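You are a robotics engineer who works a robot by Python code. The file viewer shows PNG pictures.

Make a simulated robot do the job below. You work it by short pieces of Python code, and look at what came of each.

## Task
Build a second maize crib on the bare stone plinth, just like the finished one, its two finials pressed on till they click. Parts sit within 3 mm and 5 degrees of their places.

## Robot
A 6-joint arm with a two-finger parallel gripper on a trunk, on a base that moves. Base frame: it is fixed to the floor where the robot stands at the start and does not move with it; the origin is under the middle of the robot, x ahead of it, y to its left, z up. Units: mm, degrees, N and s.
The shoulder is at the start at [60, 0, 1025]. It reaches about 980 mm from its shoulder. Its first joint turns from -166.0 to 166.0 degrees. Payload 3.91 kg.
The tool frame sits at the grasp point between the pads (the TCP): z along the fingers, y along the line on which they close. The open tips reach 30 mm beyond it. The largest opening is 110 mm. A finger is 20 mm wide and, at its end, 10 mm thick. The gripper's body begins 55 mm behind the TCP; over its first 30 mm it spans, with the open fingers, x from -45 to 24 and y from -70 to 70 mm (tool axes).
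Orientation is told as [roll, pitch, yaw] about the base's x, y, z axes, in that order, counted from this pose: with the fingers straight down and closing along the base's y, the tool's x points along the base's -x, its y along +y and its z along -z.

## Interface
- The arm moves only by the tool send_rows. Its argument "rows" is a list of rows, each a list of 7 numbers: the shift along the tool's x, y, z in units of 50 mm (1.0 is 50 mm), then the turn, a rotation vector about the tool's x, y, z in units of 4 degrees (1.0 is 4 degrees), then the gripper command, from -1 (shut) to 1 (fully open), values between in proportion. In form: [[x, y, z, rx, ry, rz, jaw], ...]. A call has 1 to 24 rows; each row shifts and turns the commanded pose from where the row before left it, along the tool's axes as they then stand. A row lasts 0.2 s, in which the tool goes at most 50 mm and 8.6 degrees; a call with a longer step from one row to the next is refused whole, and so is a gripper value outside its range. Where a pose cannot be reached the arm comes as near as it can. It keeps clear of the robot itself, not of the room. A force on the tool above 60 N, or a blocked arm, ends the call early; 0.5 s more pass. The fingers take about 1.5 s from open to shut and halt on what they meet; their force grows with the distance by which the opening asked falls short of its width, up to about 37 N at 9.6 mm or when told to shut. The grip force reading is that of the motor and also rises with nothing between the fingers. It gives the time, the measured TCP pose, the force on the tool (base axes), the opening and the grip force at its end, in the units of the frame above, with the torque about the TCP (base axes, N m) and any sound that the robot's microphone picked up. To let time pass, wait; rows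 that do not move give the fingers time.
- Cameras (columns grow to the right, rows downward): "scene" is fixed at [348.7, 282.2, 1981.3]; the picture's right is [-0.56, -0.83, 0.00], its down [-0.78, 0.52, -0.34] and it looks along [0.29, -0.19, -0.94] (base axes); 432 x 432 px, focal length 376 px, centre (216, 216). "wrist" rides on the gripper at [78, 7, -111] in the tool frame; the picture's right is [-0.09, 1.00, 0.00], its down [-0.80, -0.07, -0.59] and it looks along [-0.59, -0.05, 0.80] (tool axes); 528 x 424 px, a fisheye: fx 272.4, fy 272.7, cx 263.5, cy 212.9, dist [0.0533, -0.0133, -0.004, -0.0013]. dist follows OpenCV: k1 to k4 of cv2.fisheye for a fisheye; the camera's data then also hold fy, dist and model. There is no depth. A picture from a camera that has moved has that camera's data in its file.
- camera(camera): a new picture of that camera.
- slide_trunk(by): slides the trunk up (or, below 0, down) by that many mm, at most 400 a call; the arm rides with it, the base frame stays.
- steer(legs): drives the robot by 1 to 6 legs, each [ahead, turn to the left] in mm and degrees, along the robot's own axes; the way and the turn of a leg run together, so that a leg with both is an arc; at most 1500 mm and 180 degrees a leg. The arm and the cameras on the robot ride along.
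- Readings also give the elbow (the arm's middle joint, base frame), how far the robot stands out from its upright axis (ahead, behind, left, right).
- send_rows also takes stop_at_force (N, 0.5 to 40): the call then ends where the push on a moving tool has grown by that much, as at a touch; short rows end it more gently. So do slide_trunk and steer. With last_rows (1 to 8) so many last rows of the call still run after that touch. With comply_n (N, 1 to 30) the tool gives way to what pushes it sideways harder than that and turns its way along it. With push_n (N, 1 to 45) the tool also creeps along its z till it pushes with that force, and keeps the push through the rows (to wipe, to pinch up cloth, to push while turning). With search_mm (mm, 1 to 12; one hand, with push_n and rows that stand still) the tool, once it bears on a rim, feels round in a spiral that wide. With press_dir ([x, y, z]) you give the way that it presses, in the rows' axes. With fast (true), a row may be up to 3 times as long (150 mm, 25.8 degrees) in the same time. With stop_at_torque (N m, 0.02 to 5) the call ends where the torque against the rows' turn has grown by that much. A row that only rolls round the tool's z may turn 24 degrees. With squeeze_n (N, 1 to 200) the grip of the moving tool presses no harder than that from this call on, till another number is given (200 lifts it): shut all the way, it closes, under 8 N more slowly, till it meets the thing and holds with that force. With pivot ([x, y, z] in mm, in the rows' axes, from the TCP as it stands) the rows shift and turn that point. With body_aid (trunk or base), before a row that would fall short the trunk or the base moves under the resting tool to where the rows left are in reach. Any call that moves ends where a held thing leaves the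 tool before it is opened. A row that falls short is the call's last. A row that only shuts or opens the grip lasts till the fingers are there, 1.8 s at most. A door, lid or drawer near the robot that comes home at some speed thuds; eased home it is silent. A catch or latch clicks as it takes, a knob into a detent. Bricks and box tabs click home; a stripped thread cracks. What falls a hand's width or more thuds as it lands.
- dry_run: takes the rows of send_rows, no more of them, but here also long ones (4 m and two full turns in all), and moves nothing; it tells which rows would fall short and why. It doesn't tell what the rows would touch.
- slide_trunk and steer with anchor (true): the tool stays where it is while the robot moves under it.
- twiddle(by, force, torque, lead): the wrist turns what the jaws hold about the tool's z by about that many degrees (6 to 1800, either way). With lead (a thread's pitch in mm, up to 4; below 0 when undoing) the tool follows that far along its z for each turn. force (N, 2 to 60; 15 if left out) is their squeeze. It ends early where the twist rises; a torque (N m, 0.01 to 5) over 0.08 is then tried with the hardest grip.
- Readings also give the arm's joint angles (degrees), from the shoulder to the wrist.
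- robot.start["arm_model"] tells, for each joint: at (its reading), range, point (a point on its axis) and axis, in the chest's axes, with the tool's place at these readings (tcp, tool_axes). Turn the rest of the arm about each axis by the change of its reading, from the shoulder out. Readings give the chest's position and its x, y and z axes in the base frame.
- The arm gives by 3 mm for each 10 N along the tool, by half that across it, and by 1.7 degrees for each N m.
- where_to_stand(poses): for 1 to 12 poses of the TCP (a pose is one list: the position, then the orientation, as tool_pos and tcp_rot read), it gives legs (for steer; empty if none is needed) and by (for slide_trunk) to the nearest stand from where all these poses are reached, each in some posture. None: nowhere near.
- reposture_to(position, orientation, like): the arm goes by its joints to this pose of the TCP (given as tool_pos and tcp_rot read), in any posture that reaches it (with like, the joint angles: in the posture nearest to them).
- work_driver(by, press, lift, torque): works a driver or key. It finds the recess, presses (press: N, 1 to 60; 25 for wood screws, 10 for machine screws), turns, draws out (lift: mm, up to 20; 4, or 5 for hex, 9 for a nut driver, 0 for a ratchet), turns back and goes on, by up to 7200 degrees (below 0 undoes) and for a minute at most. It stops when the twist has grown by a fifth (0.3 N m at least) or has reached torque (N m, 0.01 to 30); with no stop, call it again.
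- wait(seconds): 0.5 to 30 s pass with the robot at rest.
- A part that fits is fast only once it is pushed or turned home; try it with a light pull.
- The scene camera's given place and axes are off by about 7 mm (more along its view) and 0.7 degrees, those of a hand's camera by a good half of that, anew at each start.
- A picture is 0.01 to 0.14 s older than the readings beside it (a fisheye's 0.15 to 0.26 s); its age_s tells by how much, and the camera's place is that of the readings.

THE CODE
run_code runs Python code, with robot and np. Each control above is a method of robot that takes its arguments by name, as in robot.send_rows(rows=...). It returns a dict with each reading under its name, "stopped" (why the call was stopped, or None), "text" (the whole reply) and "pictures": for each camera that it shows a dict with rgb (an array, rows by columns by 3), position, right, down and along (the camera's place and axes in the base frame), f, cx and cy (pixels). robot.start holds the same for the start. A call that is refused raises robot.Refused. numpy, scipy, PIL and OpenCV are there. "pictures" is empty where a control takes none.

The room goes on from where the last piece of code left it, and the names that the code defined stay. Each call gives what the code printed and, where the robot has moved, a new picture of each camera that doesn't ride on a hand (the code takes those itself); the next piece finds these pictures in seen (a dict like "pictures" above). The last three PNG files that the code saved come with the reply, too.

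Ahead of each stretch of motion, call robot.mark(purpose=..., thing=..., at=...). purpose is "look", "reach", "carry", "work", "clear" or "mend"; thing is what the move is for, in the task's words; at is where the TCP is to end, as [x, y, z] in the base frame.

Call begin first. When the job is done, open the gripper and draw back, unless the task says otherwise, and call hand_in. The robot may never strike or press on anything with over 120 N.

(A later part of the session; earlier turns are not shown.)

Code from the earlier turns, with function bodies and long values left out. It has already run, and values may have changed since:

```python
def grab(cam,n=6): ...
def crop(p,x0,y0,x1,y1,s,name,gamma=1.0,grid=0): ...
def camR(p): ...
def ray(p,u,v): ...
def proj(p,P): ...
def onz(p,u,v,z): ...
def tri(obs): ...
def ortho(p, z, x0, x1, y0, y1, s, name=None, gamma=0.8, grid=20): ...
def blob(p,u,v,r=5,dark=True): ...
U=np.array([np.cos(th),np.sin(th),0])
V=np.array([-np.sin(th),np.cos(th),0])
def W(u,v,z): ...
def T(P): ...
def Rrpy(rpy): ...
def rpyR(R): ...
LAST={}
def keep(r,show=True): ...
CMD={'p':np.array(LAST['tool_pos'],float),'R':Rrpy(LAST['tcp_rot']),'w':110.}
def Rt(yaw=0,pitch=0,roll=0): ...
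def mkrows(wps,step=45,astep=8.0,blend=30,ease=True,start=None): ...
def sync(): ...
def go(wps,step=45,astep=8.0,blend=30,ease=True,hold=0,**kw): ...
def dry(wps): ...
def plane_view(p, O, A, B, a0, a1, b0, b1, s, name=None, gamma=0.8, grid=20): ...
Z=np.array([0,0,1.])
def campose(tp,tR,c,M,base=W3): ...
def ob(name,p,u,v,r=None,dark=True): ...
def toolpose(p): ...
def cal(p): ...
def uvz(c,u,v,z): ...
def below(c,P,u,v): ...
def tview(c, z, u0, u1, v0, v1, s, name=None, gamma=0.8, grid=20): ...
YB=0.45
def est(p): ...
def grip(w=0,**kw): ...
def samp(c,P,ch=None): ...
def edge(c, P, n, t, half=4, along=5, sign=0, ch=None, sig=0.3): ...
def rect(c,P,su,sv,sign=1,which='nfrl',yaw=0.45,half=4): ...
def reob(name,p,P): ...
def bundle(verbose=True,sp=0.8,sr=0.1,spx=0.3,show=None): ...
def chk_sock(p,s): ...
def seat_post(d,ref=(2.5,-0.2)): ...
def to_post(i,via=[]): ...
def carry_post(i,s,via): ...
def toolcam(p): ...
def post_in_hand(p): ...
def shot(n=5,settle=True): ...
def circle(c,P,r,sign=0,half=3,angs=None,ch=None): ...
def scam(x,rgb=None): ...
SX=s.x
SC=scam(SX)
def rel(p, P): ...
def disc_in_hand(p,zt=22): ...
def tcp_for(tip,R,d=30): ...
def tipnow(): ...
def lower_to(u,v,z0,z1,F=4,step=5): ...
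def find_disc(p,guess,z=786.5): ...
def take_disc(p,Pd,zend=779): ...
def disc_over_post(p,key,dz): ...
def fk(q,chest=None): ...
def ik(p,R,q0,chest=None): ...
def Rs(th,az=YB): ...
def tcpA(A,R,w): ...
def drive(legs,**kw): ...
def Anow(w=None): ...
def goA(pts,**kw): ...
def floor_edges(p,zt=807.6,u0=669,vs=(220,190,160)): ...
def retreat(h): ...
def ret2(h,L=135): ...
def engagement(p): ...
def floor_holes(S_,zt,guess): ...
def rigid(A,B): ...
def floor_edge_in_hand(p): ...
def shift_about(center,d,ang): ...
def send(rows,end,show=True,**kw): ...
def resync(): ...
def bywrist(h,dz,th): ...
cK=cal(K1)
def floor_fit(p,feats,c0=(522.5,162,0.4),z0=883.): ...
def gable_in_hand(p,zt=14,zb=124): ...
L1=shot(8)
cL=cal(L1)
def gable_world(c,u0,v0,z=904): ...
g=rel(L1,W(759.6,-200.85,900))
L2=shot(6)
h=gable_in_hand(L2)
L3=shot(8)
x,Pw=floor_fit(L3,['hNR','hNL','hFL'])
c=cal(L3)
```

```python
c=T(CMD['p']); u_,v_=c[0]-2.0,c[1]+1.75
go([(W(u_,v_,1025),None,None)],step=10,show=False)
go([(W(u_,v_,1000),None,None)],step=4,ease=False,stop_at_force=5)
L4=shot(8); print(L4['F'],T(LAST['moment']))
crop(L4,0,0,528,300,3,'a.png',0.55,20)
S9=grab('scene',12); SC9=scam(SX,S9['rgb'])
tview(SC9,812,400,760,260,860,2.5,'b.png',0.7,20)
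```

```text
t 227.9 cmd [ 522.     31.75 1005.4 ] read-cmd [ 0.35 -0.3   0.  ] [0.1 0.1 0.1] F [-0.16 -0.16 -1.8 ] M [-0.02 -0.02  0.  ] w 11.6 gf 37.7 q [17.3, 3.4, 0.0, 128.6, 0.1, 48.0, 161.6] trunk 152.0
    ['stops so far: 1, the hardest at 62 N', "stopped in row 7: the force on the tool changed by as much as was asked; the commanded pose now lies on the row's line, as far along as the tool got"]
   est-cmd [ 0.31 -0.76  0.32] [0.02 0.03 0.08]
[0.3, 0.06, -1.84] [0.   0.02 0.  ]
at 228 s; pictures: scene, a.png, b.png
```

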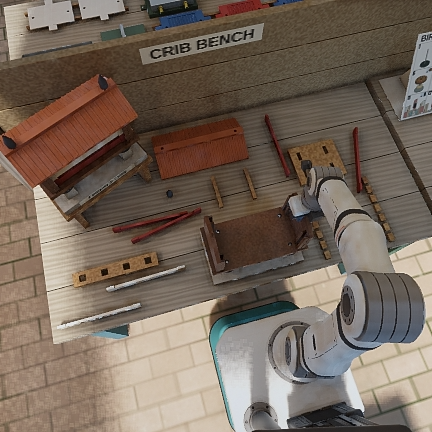

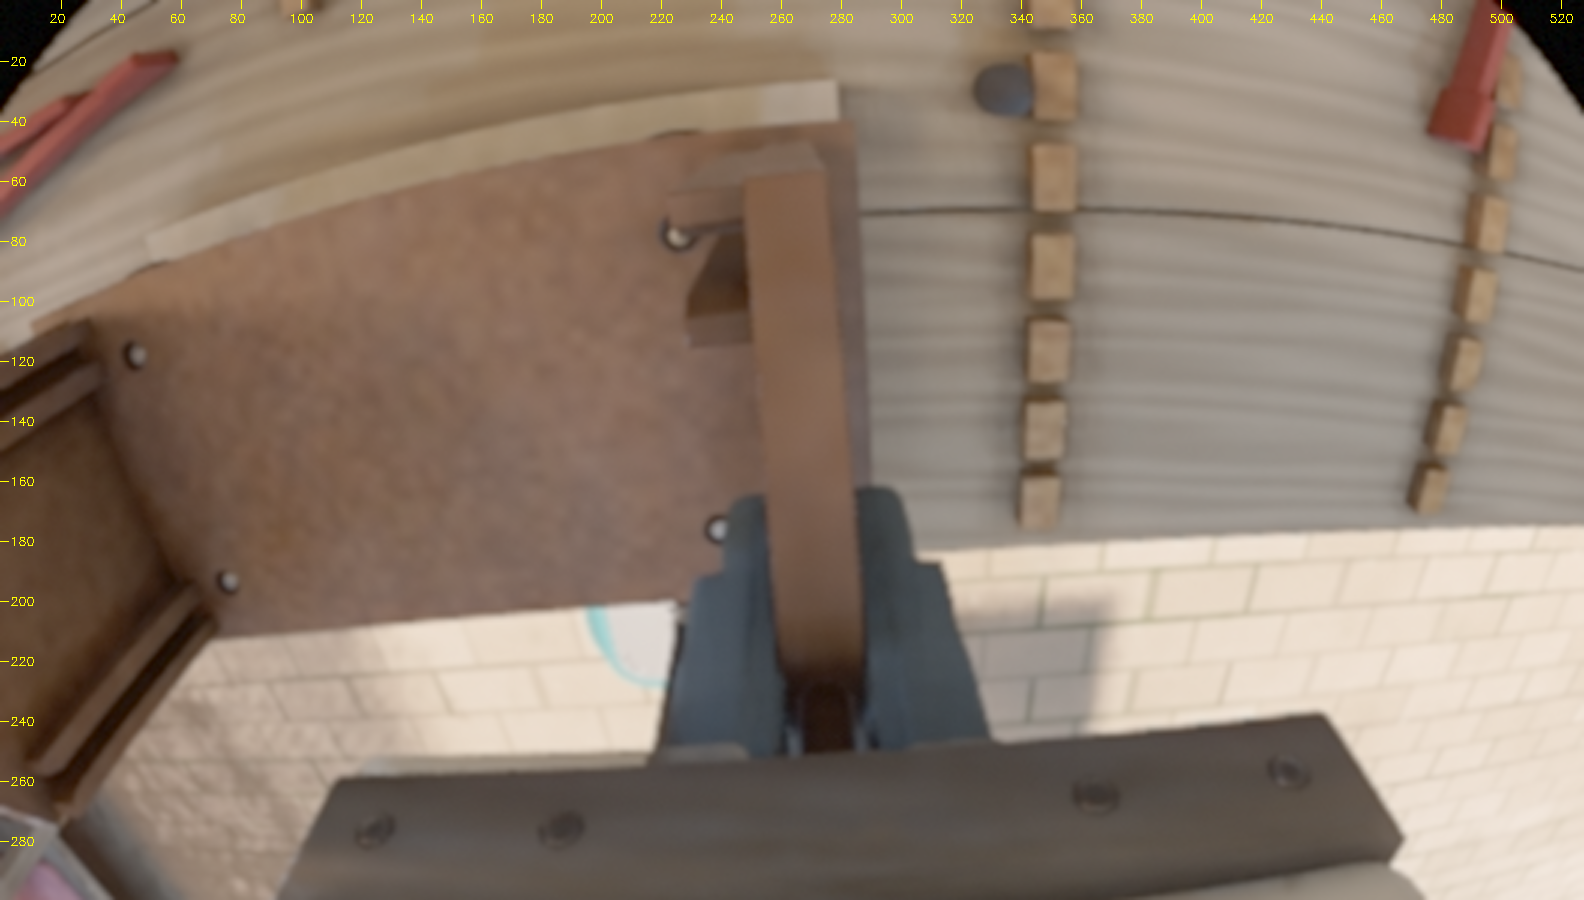

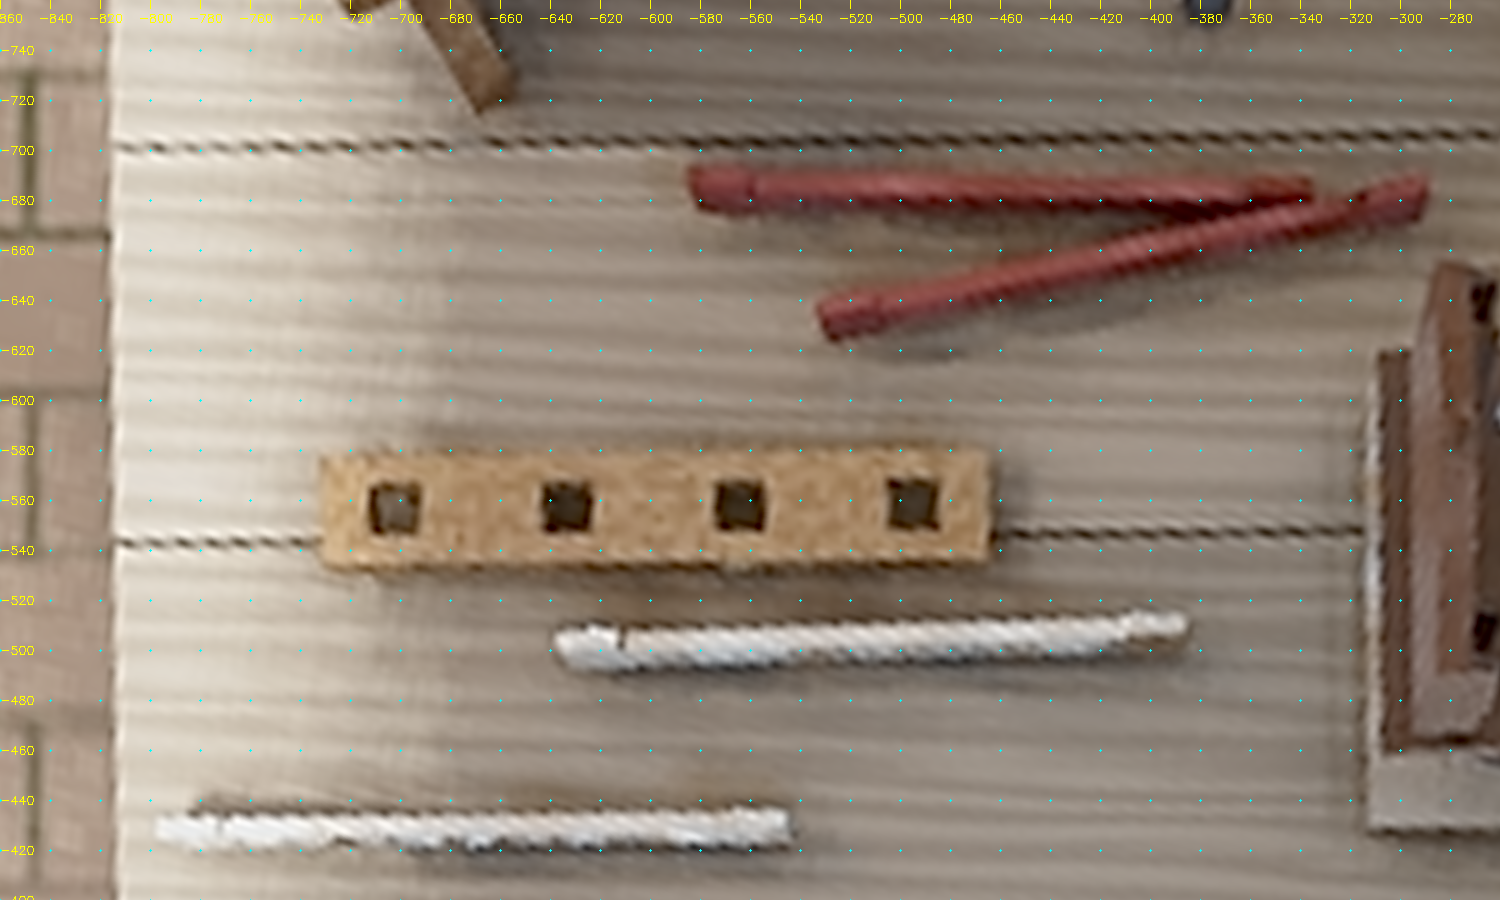

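```python
SL={}
for k,(a,b) in {'D':((358,191),(355.5,127.5)),'C':((287.7,175.5),(266,114.5)),'wB':((106,288.5),(184.5,265.5)),'wA':((56.5,326.5),(140.5,304))}.items():
    A_,B_=uvz(SC,*a,812),uvz(SC,*b,812); SL[k]=((A_+B_)/2,np.degrees(np.arctan2(*(B_-A_)[1::-1]))); print(k,A_,B_,SL[k],np.linalg.norm(A_-B_))
c=T(CMD['p'])
robot.mark(purpose='clear',thing='second gable',at=list(W(c[0],c[1],1095)))
grip(40,show=False)
ctr,ang=SL['D']; Rsl=Rt(ang-180)
hov=W(ctr[0],ctr[1],1000)+Rsl[:,0]*25
robot.mark(purpose='reach',thing='red slat',at=list(W(ctr[0],ctr[1],816)))
go([(W(c[0],c[1],1102),None,None),(W(590,-90,1085),None,None),(hov,Rsl,40)],blend=14)
M1=shot(8); cM=cal(M1)
crop(M1,0,0,528,300,3,'a.png',0.6,20)
def dirv(a): a=np.radians(a); return U*np.cos(a)+V*np.sin(a)
def slat_view(c,ctr,ang,z=812,name='b.png'):
    d=dirv(ang); plane_view(c,W(ctr[0],ctr[1],z),d,np.cross(Z,d),-140,140,-25,25,5.5,name,0.6,10)
slat_view(cM,ctr,ang)
```

```text
D [ 606.58 -246.4   812.  ] [ 843.18 -335.16  812.  ] (array([ 724.88, -290.78,  812.  ]), np.float64(-20.562722770041173)) 252.70526427159592
C [724.01 -32.89 812.  ] [979.39 -36.49 812.  ] (array([851.7 , -34.69, 812.  ]), np.float64(-0.8089560674250849)) 255.40706209775607
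wB [503.78 636.47 812.  ] [510.5  385.82 812.  ] (array([507.14, 511.15, 812.  ]), np.float64(-88.46368932250321)) 250.73189983368573
wA [430.89 797.32 812.  ] [429.83 543.36 812.  ] (array([430.36, 670.34, 812.  ]), np.float64(-90.23875077736137)) 253.95960342511435
t 232.6 cmd [ 748.28 -299.56 1000.  ] read-cmd [ 0.16  1.14 -0.4 ] [-0.09  0.03  0.16] F [-0.23 -0.6   0.7 ] M [-0.01  0.01 -0.02] w 39.7 gf 0.0 q [37.2, 55.2, 0.0, 44.6, -0.1, 80.2, 162.6] trunk 152.0
    ['stops so far: 1, the hardest at 62 N']
   est-cmd [ 0.61  0.64 -0.93] [-0.06  0.05  0.22]
at 233 s; pictures: scene, a.png, b.png
```

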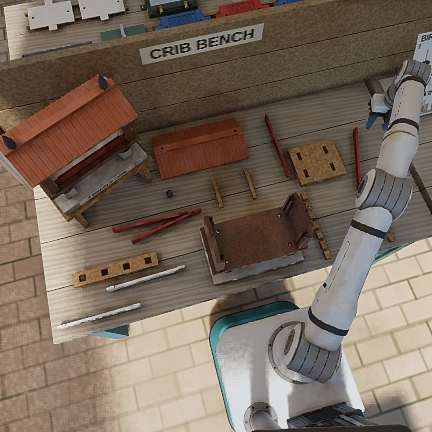

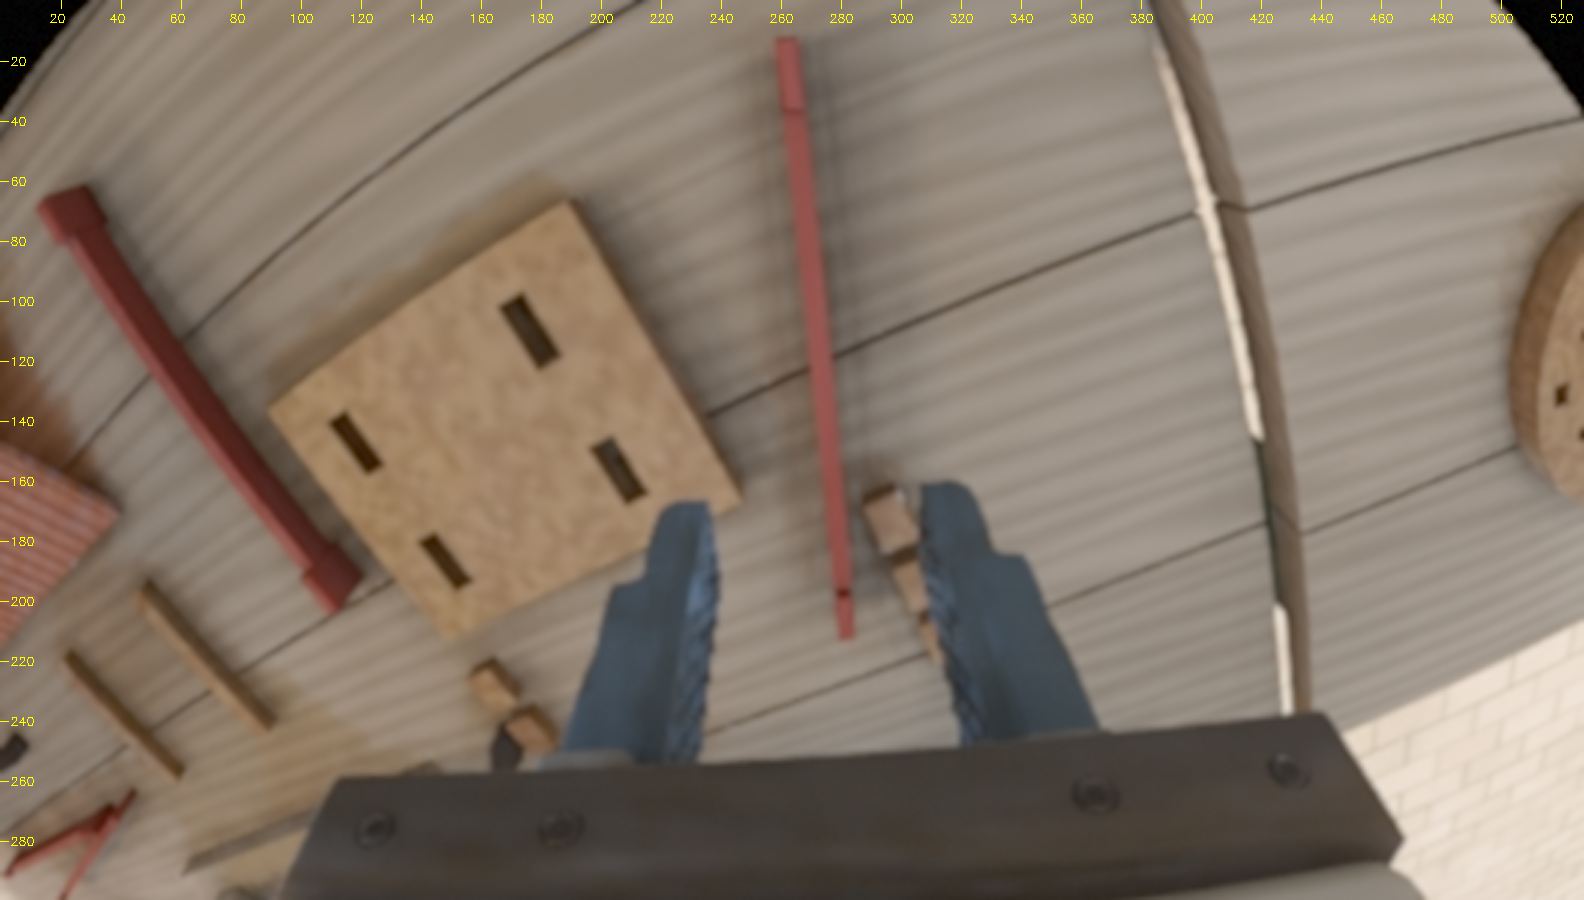

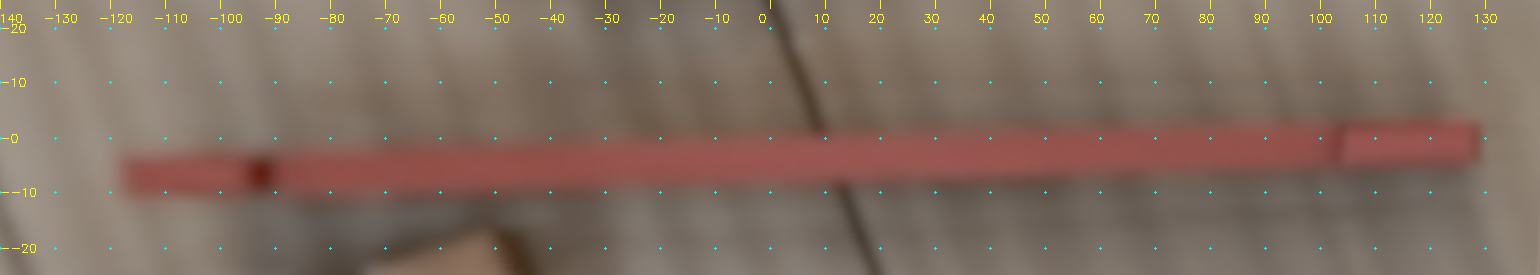

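```python
import inspect
print(CMD['p'], CMD['w'])
print(LAST['text'] if isinstance(LAST,dict) and 'text' in LAST else LAST)
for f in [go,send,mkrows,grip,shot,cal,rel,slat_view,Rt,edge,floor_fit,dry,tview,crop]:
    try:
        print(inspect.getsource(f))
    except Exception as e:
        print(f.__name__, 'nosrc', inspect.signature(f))
from PIL import Image
Image.fromarray(M1['rgb']).save('m1.png')
sc=grab('scene',3) if False else None
print(SL)
```

```text
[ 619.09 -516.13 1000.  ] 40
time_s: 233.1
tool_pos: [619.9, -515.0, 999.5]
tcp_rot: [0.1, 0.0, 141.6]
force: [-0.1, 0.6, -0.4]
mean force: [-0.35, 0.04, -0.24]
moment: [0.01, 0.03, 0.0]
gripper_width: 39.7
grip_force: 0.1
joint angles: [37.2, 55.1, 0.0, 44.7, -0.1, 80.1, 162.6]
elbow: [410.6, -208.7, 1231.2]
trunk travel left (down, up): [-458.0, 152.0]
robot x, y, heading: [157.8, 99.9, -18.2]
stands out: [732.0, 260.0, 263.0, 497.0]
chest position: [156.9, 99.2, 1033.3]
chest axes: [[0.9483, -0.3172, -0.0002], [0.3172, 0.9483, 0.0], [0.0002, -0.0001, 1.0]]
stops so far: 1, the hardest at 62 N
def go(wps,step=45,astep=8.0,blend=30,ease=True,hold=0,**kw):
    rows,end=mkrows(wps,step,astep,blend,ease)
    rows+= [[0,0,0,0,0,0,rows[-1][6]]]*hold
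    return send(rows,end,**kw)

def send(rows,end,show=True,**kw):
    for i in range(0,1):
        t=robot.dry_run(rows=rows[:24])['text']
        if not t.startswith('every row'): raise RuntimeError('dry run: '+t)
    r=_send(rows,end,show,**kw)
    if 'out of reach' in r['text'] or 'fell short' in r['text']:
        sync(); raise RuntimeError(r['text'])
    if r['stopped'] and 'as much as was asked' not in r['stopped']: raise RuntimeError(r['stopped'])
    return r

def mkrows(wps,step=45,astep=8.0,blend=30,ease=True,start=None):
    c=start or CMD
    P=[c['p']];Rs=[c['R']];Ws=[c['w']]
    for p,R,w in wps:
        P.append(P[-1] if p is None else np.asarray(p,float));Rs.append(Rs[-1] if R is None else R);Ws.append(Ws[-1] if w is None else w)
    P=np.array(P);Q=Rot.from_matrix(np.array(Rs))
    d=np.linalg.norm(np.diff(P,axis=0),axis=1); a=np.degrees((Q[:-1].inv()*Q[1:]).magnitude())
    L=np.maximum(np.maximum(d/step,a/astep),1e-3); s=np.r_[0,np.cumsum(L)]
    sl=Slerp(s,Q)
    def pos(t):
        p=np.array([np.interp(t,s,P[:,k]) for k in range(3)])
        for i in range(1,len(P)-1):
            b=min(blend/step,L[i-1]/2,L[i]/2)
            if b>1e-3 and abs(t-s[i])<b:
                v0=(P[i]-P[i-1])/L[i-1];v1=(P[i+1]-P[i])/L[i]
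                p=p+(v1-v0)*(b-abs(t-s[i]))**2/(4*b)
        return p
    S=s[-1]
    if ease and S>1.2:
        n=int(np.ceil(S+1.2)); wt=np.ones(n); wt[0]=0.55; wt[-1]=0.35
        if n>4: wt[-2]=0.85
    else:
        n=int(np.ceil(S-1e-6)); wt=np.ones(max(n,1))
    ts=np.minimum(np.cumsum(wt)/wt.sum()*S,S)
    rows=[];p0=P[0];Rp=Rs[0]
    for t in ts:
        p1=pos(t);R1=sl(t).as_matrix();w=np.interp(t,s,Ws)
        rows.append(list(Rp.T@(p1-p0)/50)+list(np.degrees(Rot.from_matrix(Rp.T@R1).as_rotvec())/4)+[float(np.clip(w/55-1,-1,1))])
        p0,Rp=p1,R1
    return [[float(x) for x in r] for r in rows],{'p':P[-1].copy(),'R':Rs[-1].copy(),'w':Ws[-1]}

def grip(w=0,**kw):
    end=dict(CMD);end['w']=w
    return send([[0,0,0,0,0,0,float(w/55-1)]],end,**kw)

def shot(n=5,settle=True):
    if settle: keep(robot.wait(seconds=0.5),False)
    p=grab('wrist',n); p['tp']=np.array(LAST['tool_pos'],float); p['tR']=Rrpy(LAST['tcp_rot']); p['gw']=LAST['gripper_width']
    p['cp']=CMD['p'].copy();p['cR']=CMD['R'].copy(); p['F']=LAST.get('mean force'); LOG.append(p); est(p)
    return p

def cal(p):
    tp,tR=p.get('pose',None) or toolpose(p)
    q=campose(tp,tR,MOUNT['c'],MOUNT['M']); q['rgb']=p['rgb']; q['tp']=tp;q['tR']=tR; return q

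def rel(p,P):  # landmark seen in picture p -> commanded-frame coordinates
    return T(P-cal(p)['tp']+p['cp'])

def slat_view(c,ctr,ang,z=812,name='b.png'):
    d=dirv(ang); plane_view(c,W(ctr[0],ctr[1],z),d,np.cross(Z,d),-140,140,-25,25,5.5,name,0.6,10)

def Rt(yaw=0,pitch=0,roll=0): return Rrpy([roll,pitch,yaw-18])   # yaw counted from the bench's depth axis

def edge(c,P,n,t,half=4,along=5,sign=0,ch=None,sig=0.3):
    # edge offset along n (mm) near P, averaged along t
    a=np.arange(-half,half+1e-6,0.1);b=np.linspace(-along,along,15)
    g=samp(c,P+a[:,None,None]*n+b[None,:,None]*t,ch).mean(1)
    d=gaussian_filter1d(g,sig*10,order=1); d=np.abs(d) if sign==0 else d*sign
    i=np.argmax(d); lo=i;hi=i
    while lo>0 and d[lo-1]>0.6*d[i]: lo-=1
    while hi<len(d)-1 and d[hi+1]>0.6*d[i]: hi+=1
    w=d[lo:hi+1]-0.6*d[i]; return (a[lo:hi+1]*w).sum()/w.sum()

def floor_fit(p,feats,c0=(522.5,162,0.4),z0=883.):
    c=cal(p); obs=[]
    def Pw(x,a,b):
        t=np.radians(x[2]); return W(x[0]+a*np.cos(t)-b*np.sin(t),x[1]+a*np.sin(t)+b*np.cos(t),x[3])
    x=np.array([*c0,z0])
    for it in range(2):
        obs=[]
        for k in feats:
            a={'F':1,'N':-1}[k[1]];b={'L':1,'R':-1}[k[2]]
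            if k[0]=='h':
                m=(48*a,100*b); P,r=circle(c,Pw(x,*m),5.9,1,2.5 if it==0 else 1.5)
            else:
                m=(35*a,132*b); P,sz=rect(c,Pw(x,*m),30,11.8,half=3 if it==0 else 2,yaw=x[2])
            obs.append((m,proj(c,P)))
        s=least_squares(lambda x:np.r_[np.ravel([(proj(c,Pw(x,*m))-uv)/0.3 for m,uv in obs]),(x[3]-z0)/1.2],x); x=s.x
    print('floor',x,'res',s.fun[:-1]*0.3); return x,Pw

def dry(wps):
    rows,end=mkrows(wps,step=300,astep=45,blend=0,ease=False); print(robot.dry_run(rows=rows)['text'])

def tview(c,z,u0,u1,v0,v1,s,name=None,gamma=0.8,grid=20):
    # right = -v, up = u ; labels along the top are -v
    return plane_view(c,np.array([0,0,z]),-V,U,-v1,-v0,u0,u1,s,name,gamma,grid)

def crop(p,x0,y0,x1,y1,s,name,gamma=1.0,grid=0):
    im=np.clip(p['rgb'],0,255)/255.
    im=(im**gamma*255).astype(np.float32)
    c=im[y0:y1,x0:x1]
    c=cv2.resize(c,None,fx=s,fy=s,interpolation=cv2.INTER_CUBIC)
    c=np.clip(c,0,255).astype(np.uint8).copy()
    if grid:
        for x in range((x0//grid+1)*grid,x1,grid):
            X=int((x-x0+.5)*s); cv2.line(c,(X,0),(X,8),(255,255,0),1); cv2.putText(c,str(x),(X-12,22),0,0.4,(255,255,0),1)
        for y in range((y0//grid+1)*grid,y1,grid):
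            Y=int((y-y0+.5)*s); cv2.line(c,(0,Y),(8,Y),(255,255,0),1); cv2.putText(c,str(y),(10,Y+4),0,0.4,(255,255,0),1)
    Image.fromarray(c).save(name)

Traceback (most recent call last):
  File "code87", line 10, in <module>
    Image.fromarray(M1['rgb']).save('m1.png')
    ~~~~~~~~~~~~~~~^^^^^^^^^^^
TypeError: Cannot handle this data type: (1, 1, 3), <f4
at 233 s; pictures: none, as the robot has not moved
```

```python
crop(M1,0,0,528,424,2,'m1.png',0.7)
slat_view(cM,(724.88,-290.78),-20.56,811,'b.png')
sc=grab('scene',4)
crop(sc,0,0,432,432,2.4,'s.png',0.8)
print(SL)
```

```text
{'D': (array([ 724.88, -290.78,  812.  ]), np.float64(-20.562722770041173)), 'C': (array([851.7 , -34.69, 812.  ]), np.float64(-0.8089560674250849)), 'wB': (array([507.14, 511.15, 812.  ]), np.float64(-88.46368932250321)), 'wA': (array([430.36, 670.34, 812.  ]), np.float64(-90.23875077736137))}
at 233 s; pictures: m1.png, b.png, s.png
```

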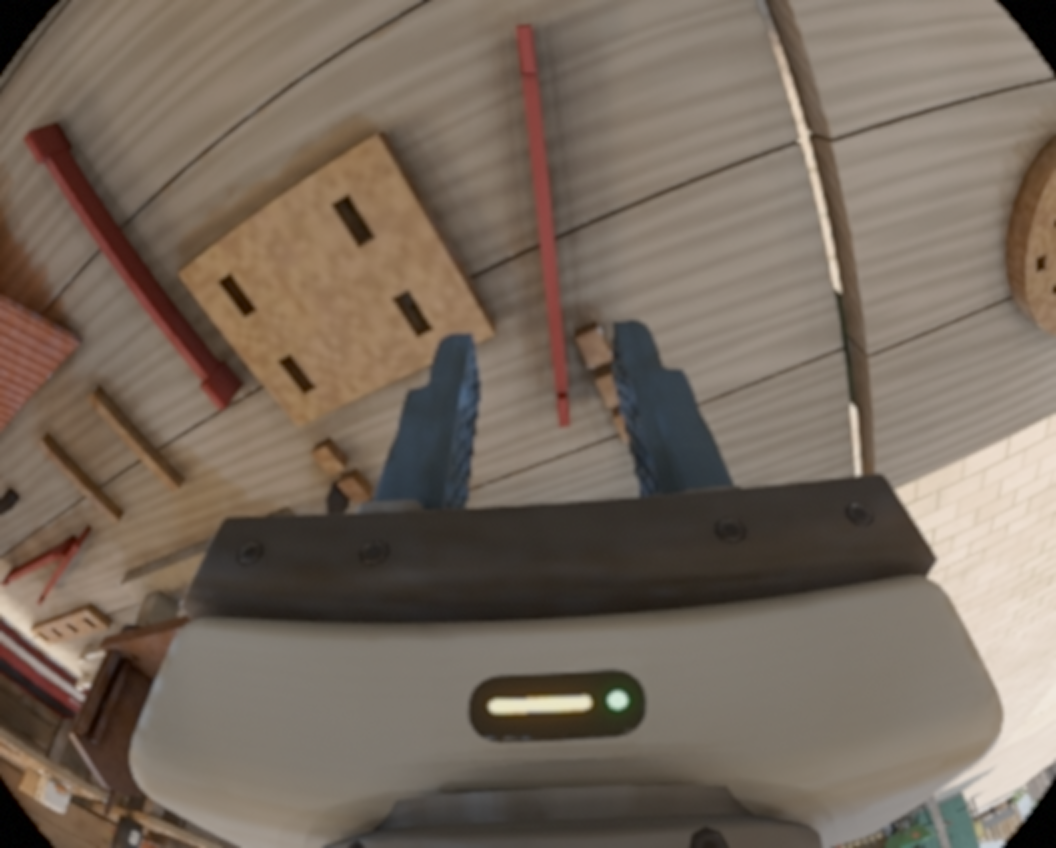

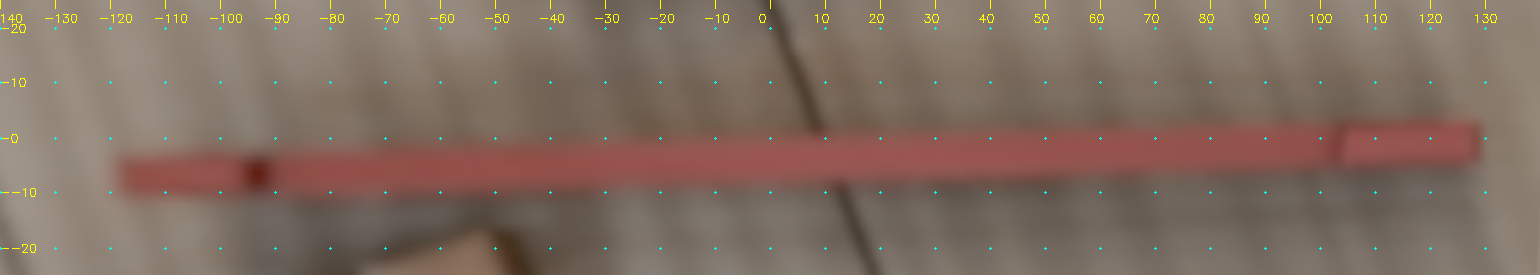

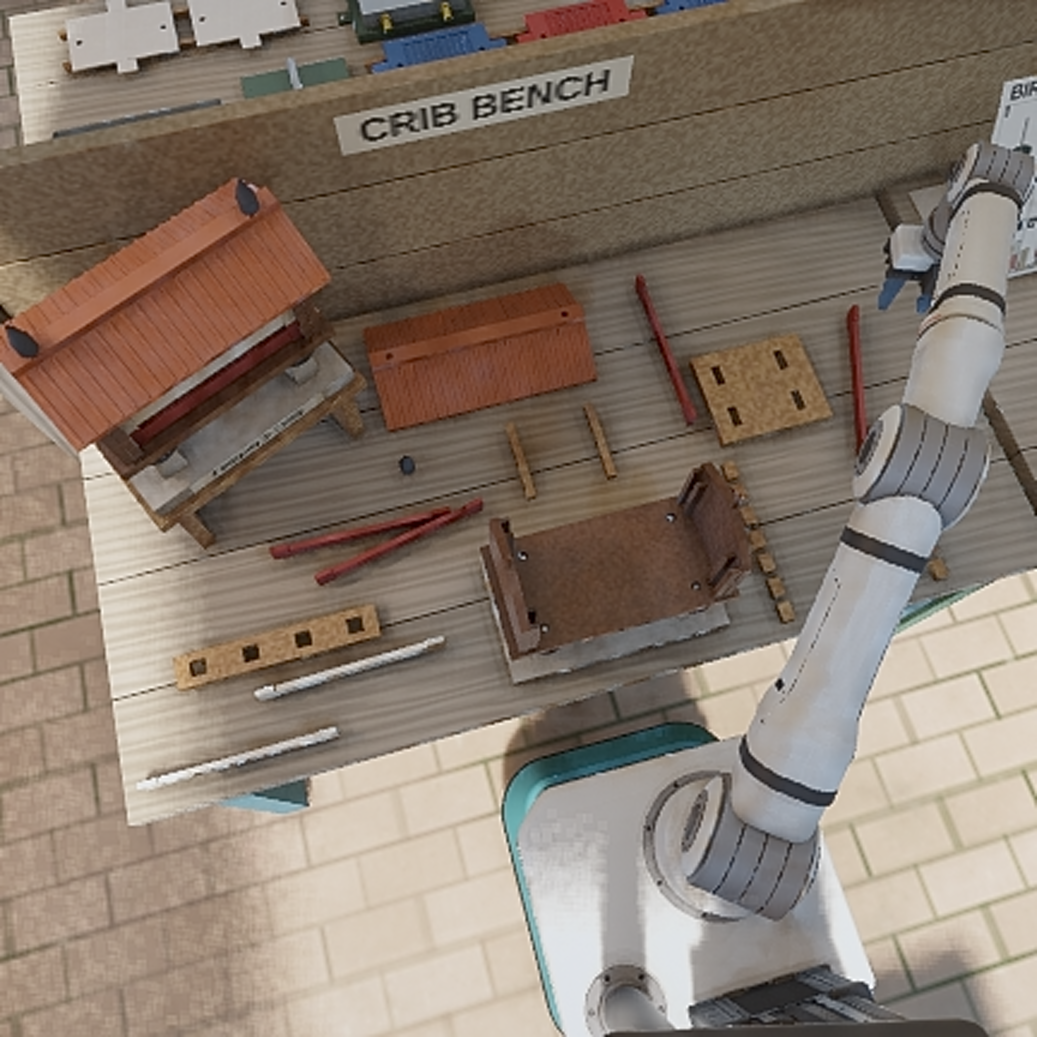

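```python
RED=(1,-1,0)
def slat_meas(p,ctr,ang,z=810,ch=(1,-0.5,-0.5),L=249.,th=8.,show=True,ends=(-1,1),hl=5,he=5):
    c=cal(p); P=W(ctr[0],ctr[1],z)
    for it in range(3):
        d=dirv(ang); n=np.cross(Z,d); lat=[];S=[]
        for s in (-112,112):
            Q=P+d*s
            a=edge(c,Q+n*th/2,n,d,hl if it==0 else 2.5,6,-1,ch); b=edge(c,Q-n*th/2,-n,d,hl if it==0 else 2.5,6,-1,ch)
            lat.append(((a-b)/2,th+a+b)); S.append(s)
        k=np.polyfit(S,[x[0] for x in lat],1); P=P+n*k[1]; ang+=np.degrees(k[0]); d=dirv(ang); n=np.cross(Z,d)
        e={s:edge(c,P+d*s*L/2,d*s,n,he if it==0 else 3,2,-1,ch) for s in (-1,1)}
        P=P+d*(e[1]-e[-1])/2; L=L+e[1]+e[-1]
    cam=c['position']-P
    if show: print('z',z,'ctr',rel(p,P),'ang',round(ang,2),'L',round(L,2),'th',[round(x[1],2) for x in lat],'cam along/lat/up',round(cam@d,1),round(cam@n,1),round(cam[2],1))
    return P,ang,L
for z in (808,809,810,811,812):
    slat_meas(M1,(728.5,-296.4),-19.1,z)
crop(M1,0,40,140,220,6,'a.png',0.7)
crop(M1,240,0,300,60,14,'b.png',0.7)
```

```text
z 808 ctr [ 726.57 -296.45  808.93] ang -19.08 L 250.11 th [np.float64(7.43), np.float64(7.87)] cam along/lat/up 100.0 0.5 302.8
z 809 ctr [ 726.89 -296.56  809.93] ang -19.08 L 249.28 th [np.float64(7.4), np.float64(7.85)] cam along/lat/up 99.6 0.5 301.8
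z 810 ctr [ 727.2  -296.66  810.93] ang -19.08 L 248.46 th [np.float64(7.37), np.float64(7.83)] cam along/lat/up 99.3 0.5 300.8
z 811 ctr [ 727.51 -296.77  811.93] ang -19.07 L 247.63 th [np.float64(7.34), np.float64(7.82)] cam along/lat/up 99.0 0.5 299.8
z 812 ctr [ 727.82 -296.87  812.93] ang -19.07 L 246.8 th [np.float64(7.31), np.float64(7.8)] cam along/lat/up 98.6 0.4 298.8
at 233 s; pictures: a.png, b.png
```

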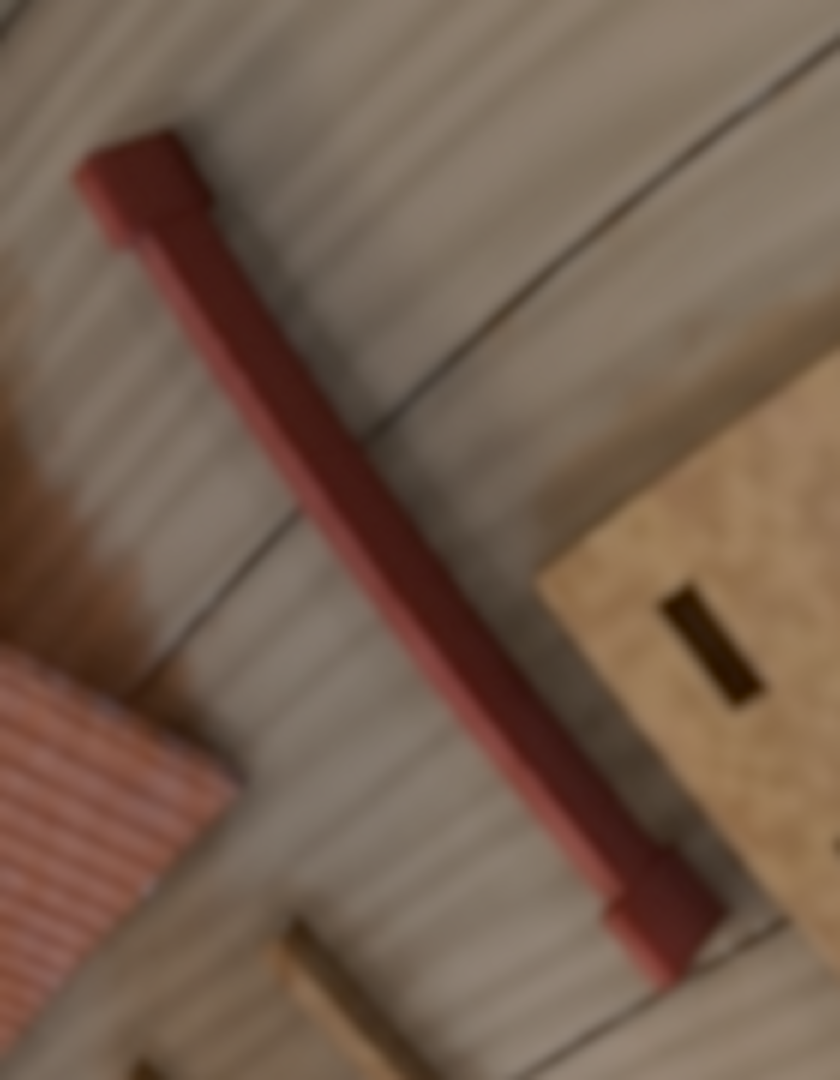

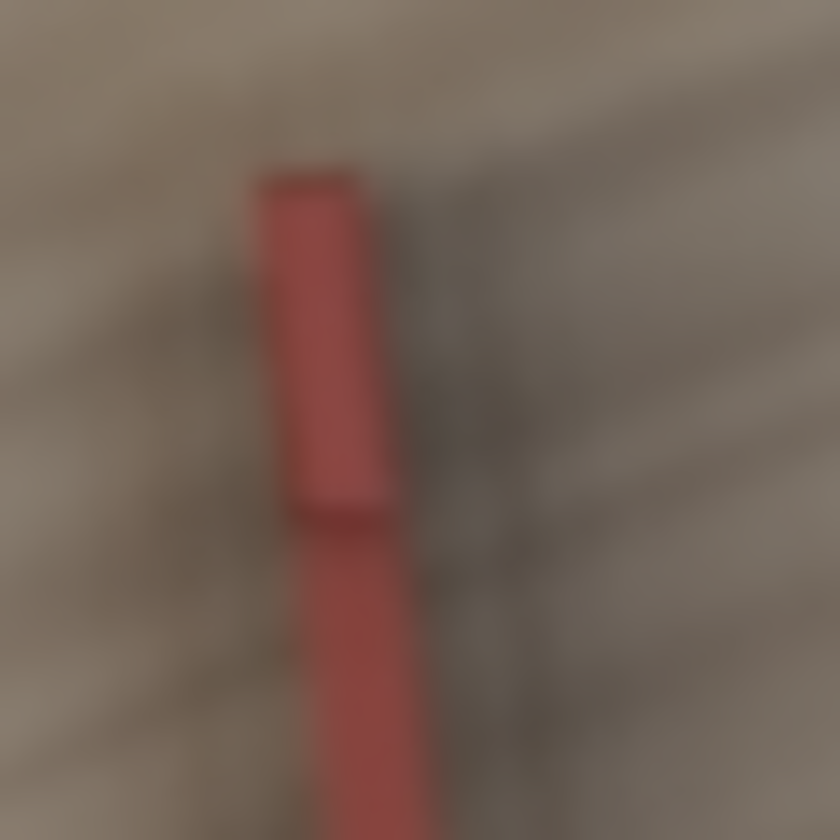

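```python
Rsl=Rt(-19.08-180)
g=W(726.8,-296.5,816)
robot.mark(purpose='reach',thing='red slat',at=[float(x) for x in g])
go([(g+Z*50,Rsl,30),(g,None,None)],step=40,blend=20)
M2=shot()
crop(M2,0,0,528,424,2,'a.png',0.7)
c1,c2=cal(M1),cal(M2)
d=dirv(-19.08);n=np.cross(Z,d)
i1=plane_view(c1,W(726.8,-296.5,779),d,n,-100,100,-90,90,4,None,0.6,10)
i2=plane_view(c2,W(726.8,-296.5,779),d,n,-100,100,-90,90,4,None,0.6,10)
Image.fromarray(np.hstack([i1,i2])).save('b.png')
```

```text
t 234.7 cmd [ 726.8 -296.5  816. ] read-cmd [ 1.27  0.92 -2.  ] [ 0.07  0.19 -0.22] F [ 0.32 -0.   -0.4 ] M [ 0.01 -0.02  0.01] w 29.6 gf 0.0 q [38.0, 62.1, 0.0, 60.3, -0.1, 57.7, 160.8] trunk 152.0
    ['stops so far: 1, the hardest at 62 N']
   est-cmd [ 1.5   0.23 -0.48] [-0.02  0.2  -0.19]
at 235 s; pictures: scene, a.png, b.png
```

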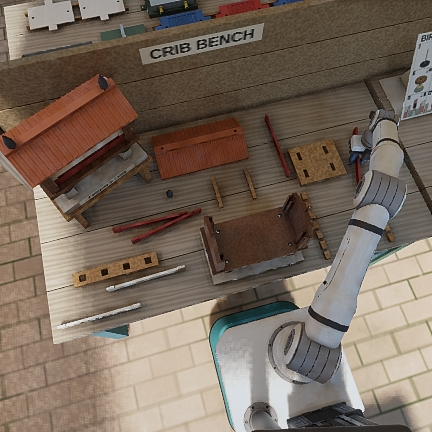

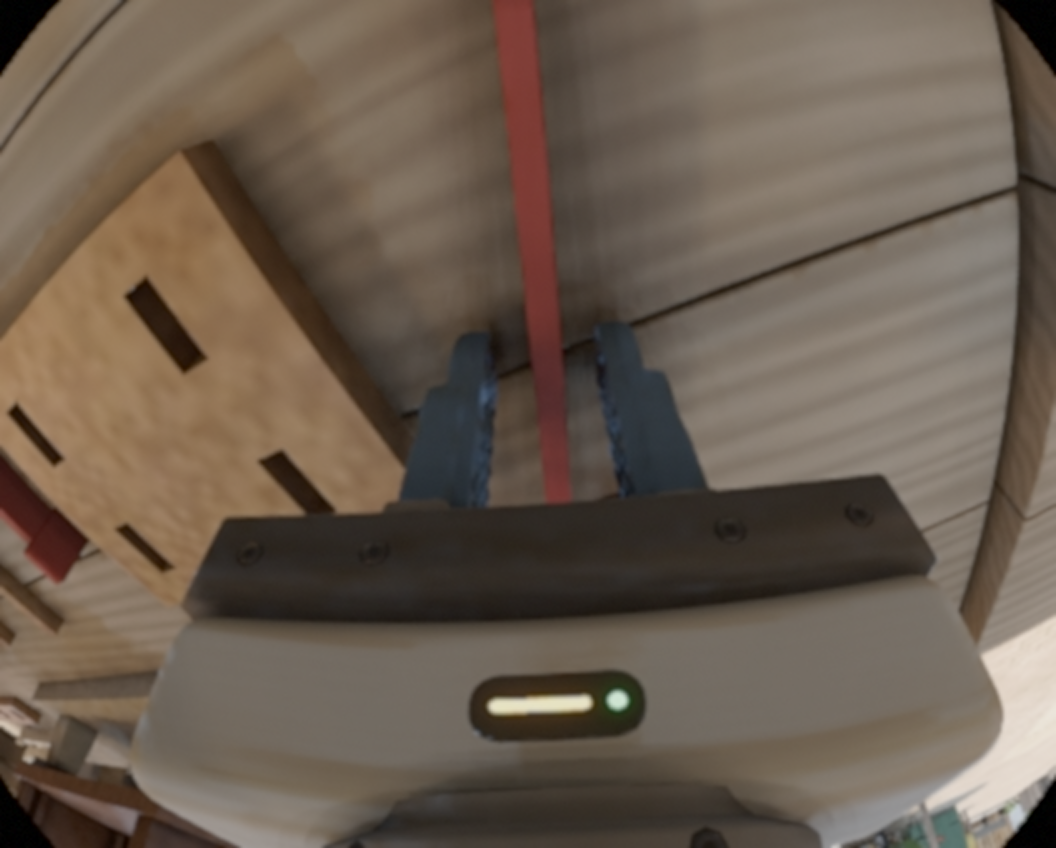

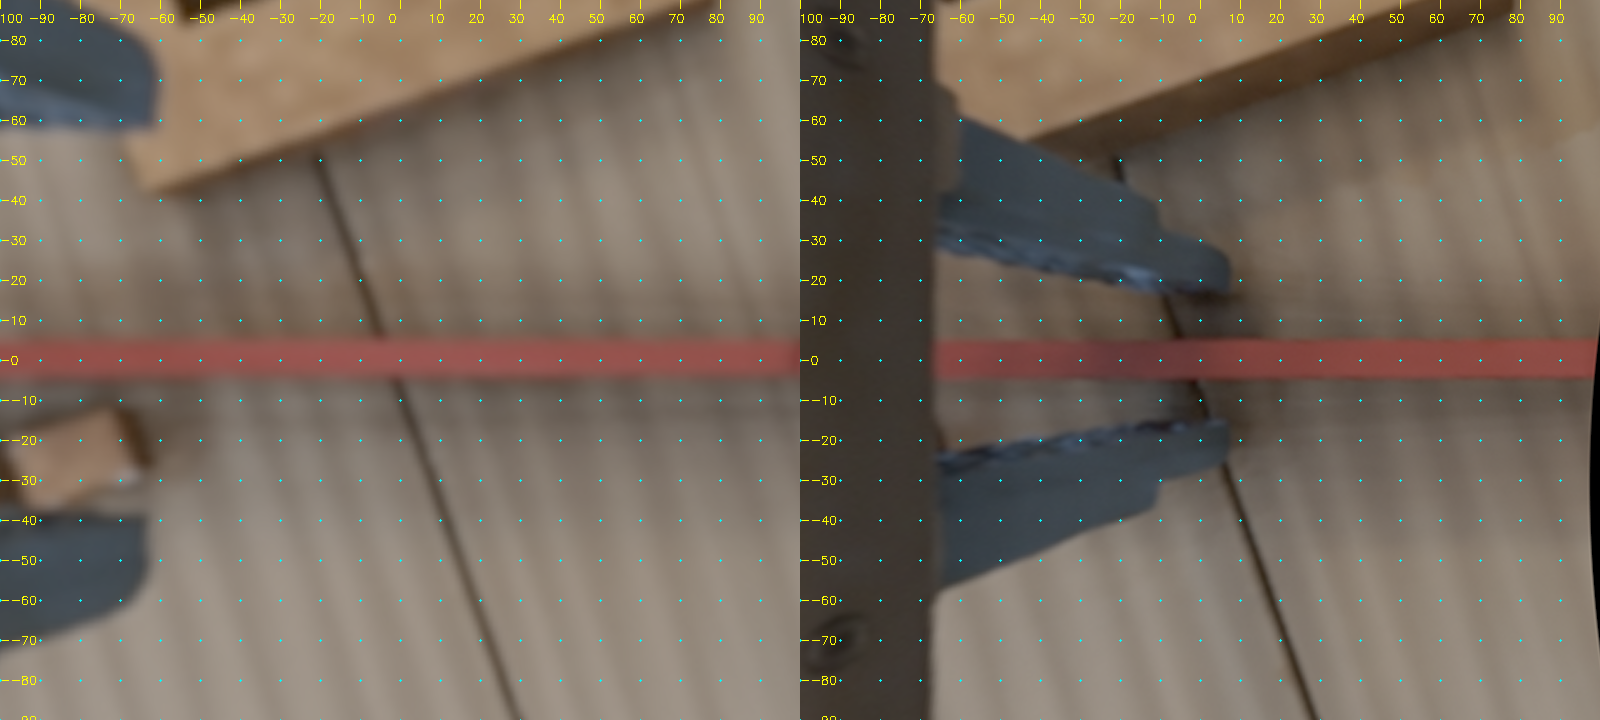

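```python
def line_dark(c,P,n,t,half=3,along=6):
    a=np.arange(-half,half+1e-6,0.1);b=np.linspace(-along,along,15)
    g=samp(c,P+a[:,None,None]*n+b[None,:,None]*t).mean(1)
    bg=np.linspace(g[:5].mean(),g[-5:].mean(),len(g)); w=np.clip(bg-g-0.3*(bg-g).max(),0,None)
    return (a*w).sum()/w.sum()
for zt in (778,779,780):
  for c,nm in ((c1,'M1'),(c2,'M2')):
    out=[]
    for v in (-255,-335,-350,-370,-390,-410):
        u=723.5
        for it in range(2): u+=line_dark(c,W(u,v,zt),U,V,4)
        out.append(round(u,2))
    print(zt,nm,out,'tp',T(c['tp']))
# table's right edge and board's foot in both
for zt in (778,779,780):
  for c,nm in ((c1,'M1'),(c2,'M2')):
    v=-440
    print(zt,nm,[round(v+edge(c,W(u,v,zt),V,U,25,8,0),2) for u in (700,750,790)])
tview(c2,779,660,860,-480,-200,4,'a.png',0.6,10)
tview(c1,779,660,860,-480,-200,4,'b.png',0.6,10)
```

```text
778 M1 [np.float64(723.43), np.float64(724.22), np.float64(724.25), np.float64(724.51), np.float64(724.63), np.float64(724.79)] tp [ 748.9  -298.92  999.07]
778 M2 [np.float64(724.68), np.float64(723.22), np.float64(723.36), np.float64(723.51), np.float64(723.67), np.float64(723.77)] tp [ 728.3  -296.27  815.52]
779 M1 [np.float64(723.72), np.float64(724.51), np.float64(724.54), np.float64(724.81), np.float64(724.92), np.float64(725.09)] tp [ 748.9  -298.92  999.07]
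779 M2 [np.float64(723.43), np.float64(723.75), np.float64(723.89), np.float64(724.04), np.float64(724.2), np.float64(724.3)] tp [ 728.3  -296.27  815.52]
780 M1 [np.float64(724.0), np.float64(724.8), np.float64(724.83), np.float64(725.1), np.float64(725.22), np.float64(725.38)] tp [ 748.9  -298.92  999.07]
780 M2 [np.float64(723.81), np.float64(724.28), np.float64(724.42), np.float64(724.57), np.float64(724.73), np.float64(724.84)] tp [ 728.3  -296.27  815.52]
778 M1 [np.float64(-463.68), np.float64(-464.32), np.float64(-463.46)]
778 M2 [np.float64(-463.98), np.float64(-464.08), np.float64(-464.19)]
779 M1 [np.float64(-464.15), np.float64(-464.16), np.float64(-463.45)]
779 M2 [np.float64(-463.59), np.float64(-463.7), np.float64(-463.95)]
780 M1 [np.float64(-463.83), np.float64(-463.7), np.float64(-463.26)]
780 M2 [np.float64(-464.38), np.float64(-463.75), np.float64(-463.93)]
at 235 s; pictures: a.png, b.png
```

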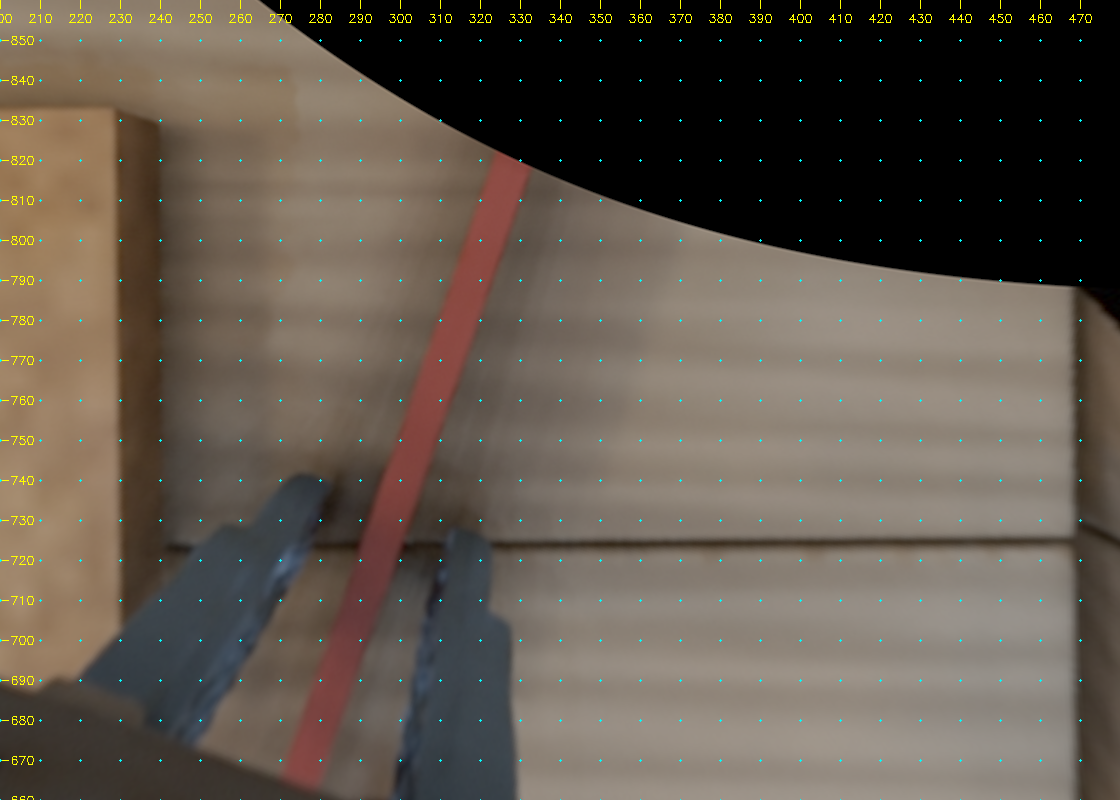

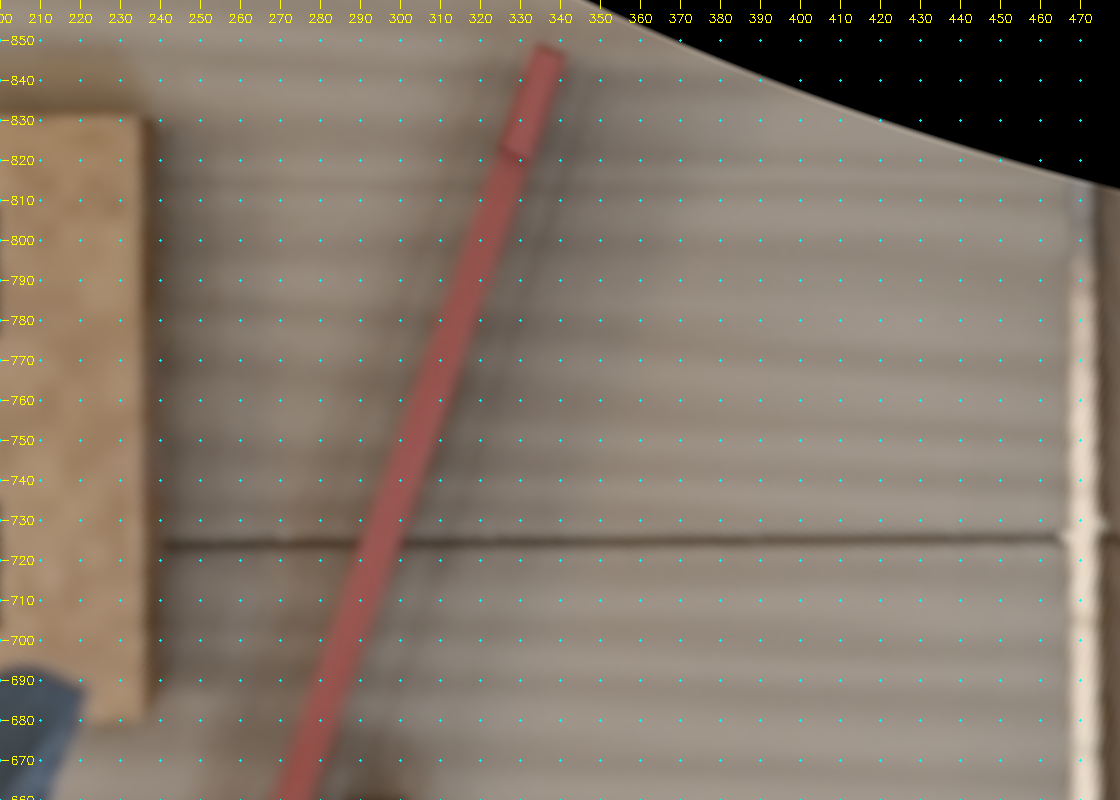

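```python
grip(0,squeeze_n=200)
Rp=Rt(-90+YB)
hov=W(578.5,164.2,1050)
robot.mark(purpose='carry',thing='red slat',at=[float(x) for x in W(578.5,164.2,919)])
wps=[(CMD['p']+Z*110,None,None),(W(690,-190,1085),Rt(-175),None),(W(600,110,1115),Rt(-100),None),(W(578.5,164.2,1095),Rp,None),(hov,Rp,None)]
dry(wps)
go(wps,step=45,blend=45)
M3=shot(); print(M3['F'])
crop(M3,0,0,528,424,2,'a.png',0.7)
c3=cal(M3)
tview(c3,988,430,620,0,330,4,'b.png',0.55,10)
```

```text
t 235.9 cmd [ 726.8 -296.5  816. ] read-cmd [ 1.43  1.08 -1.8 ] [-0.03  0.22  0.18] F [0.67 0.22 0.2 ] M [-0.03  0.02 -0.01] w 6.6 gf 36.8 q [38.0, 62.1, 0.0, 60.3, -0.1, 57.7, 160.3] trunk 152.0
    ['mean force: [-0.01, 0.26, 0.19]', 'stops so far: 1, the hardest at 62 N']
every row is in reach
t 240.4 cmd [ 578.5  164.2 1050. ] read-cmd [ 2.59 -0.94  0.3 ] [-0.1   0.3   0.15] F [1.05 0.34 0.1 ] M [ 0.01 -0.02  0.  ] w 6.6 gf 37.0 q [-3.6, 5.1, 0.0, 118.3, -0.1, 56.8, 92.5] trunk 152.0
    ['stops so far: 1, the hardest at 62 N']
   est-cmd [ 0.82 -1.85  1.76] [-0.14  0.23  0.19]
[0.41, -0.08, 0.27]
at 241 s; pictures: scene, a.png, b.png
```

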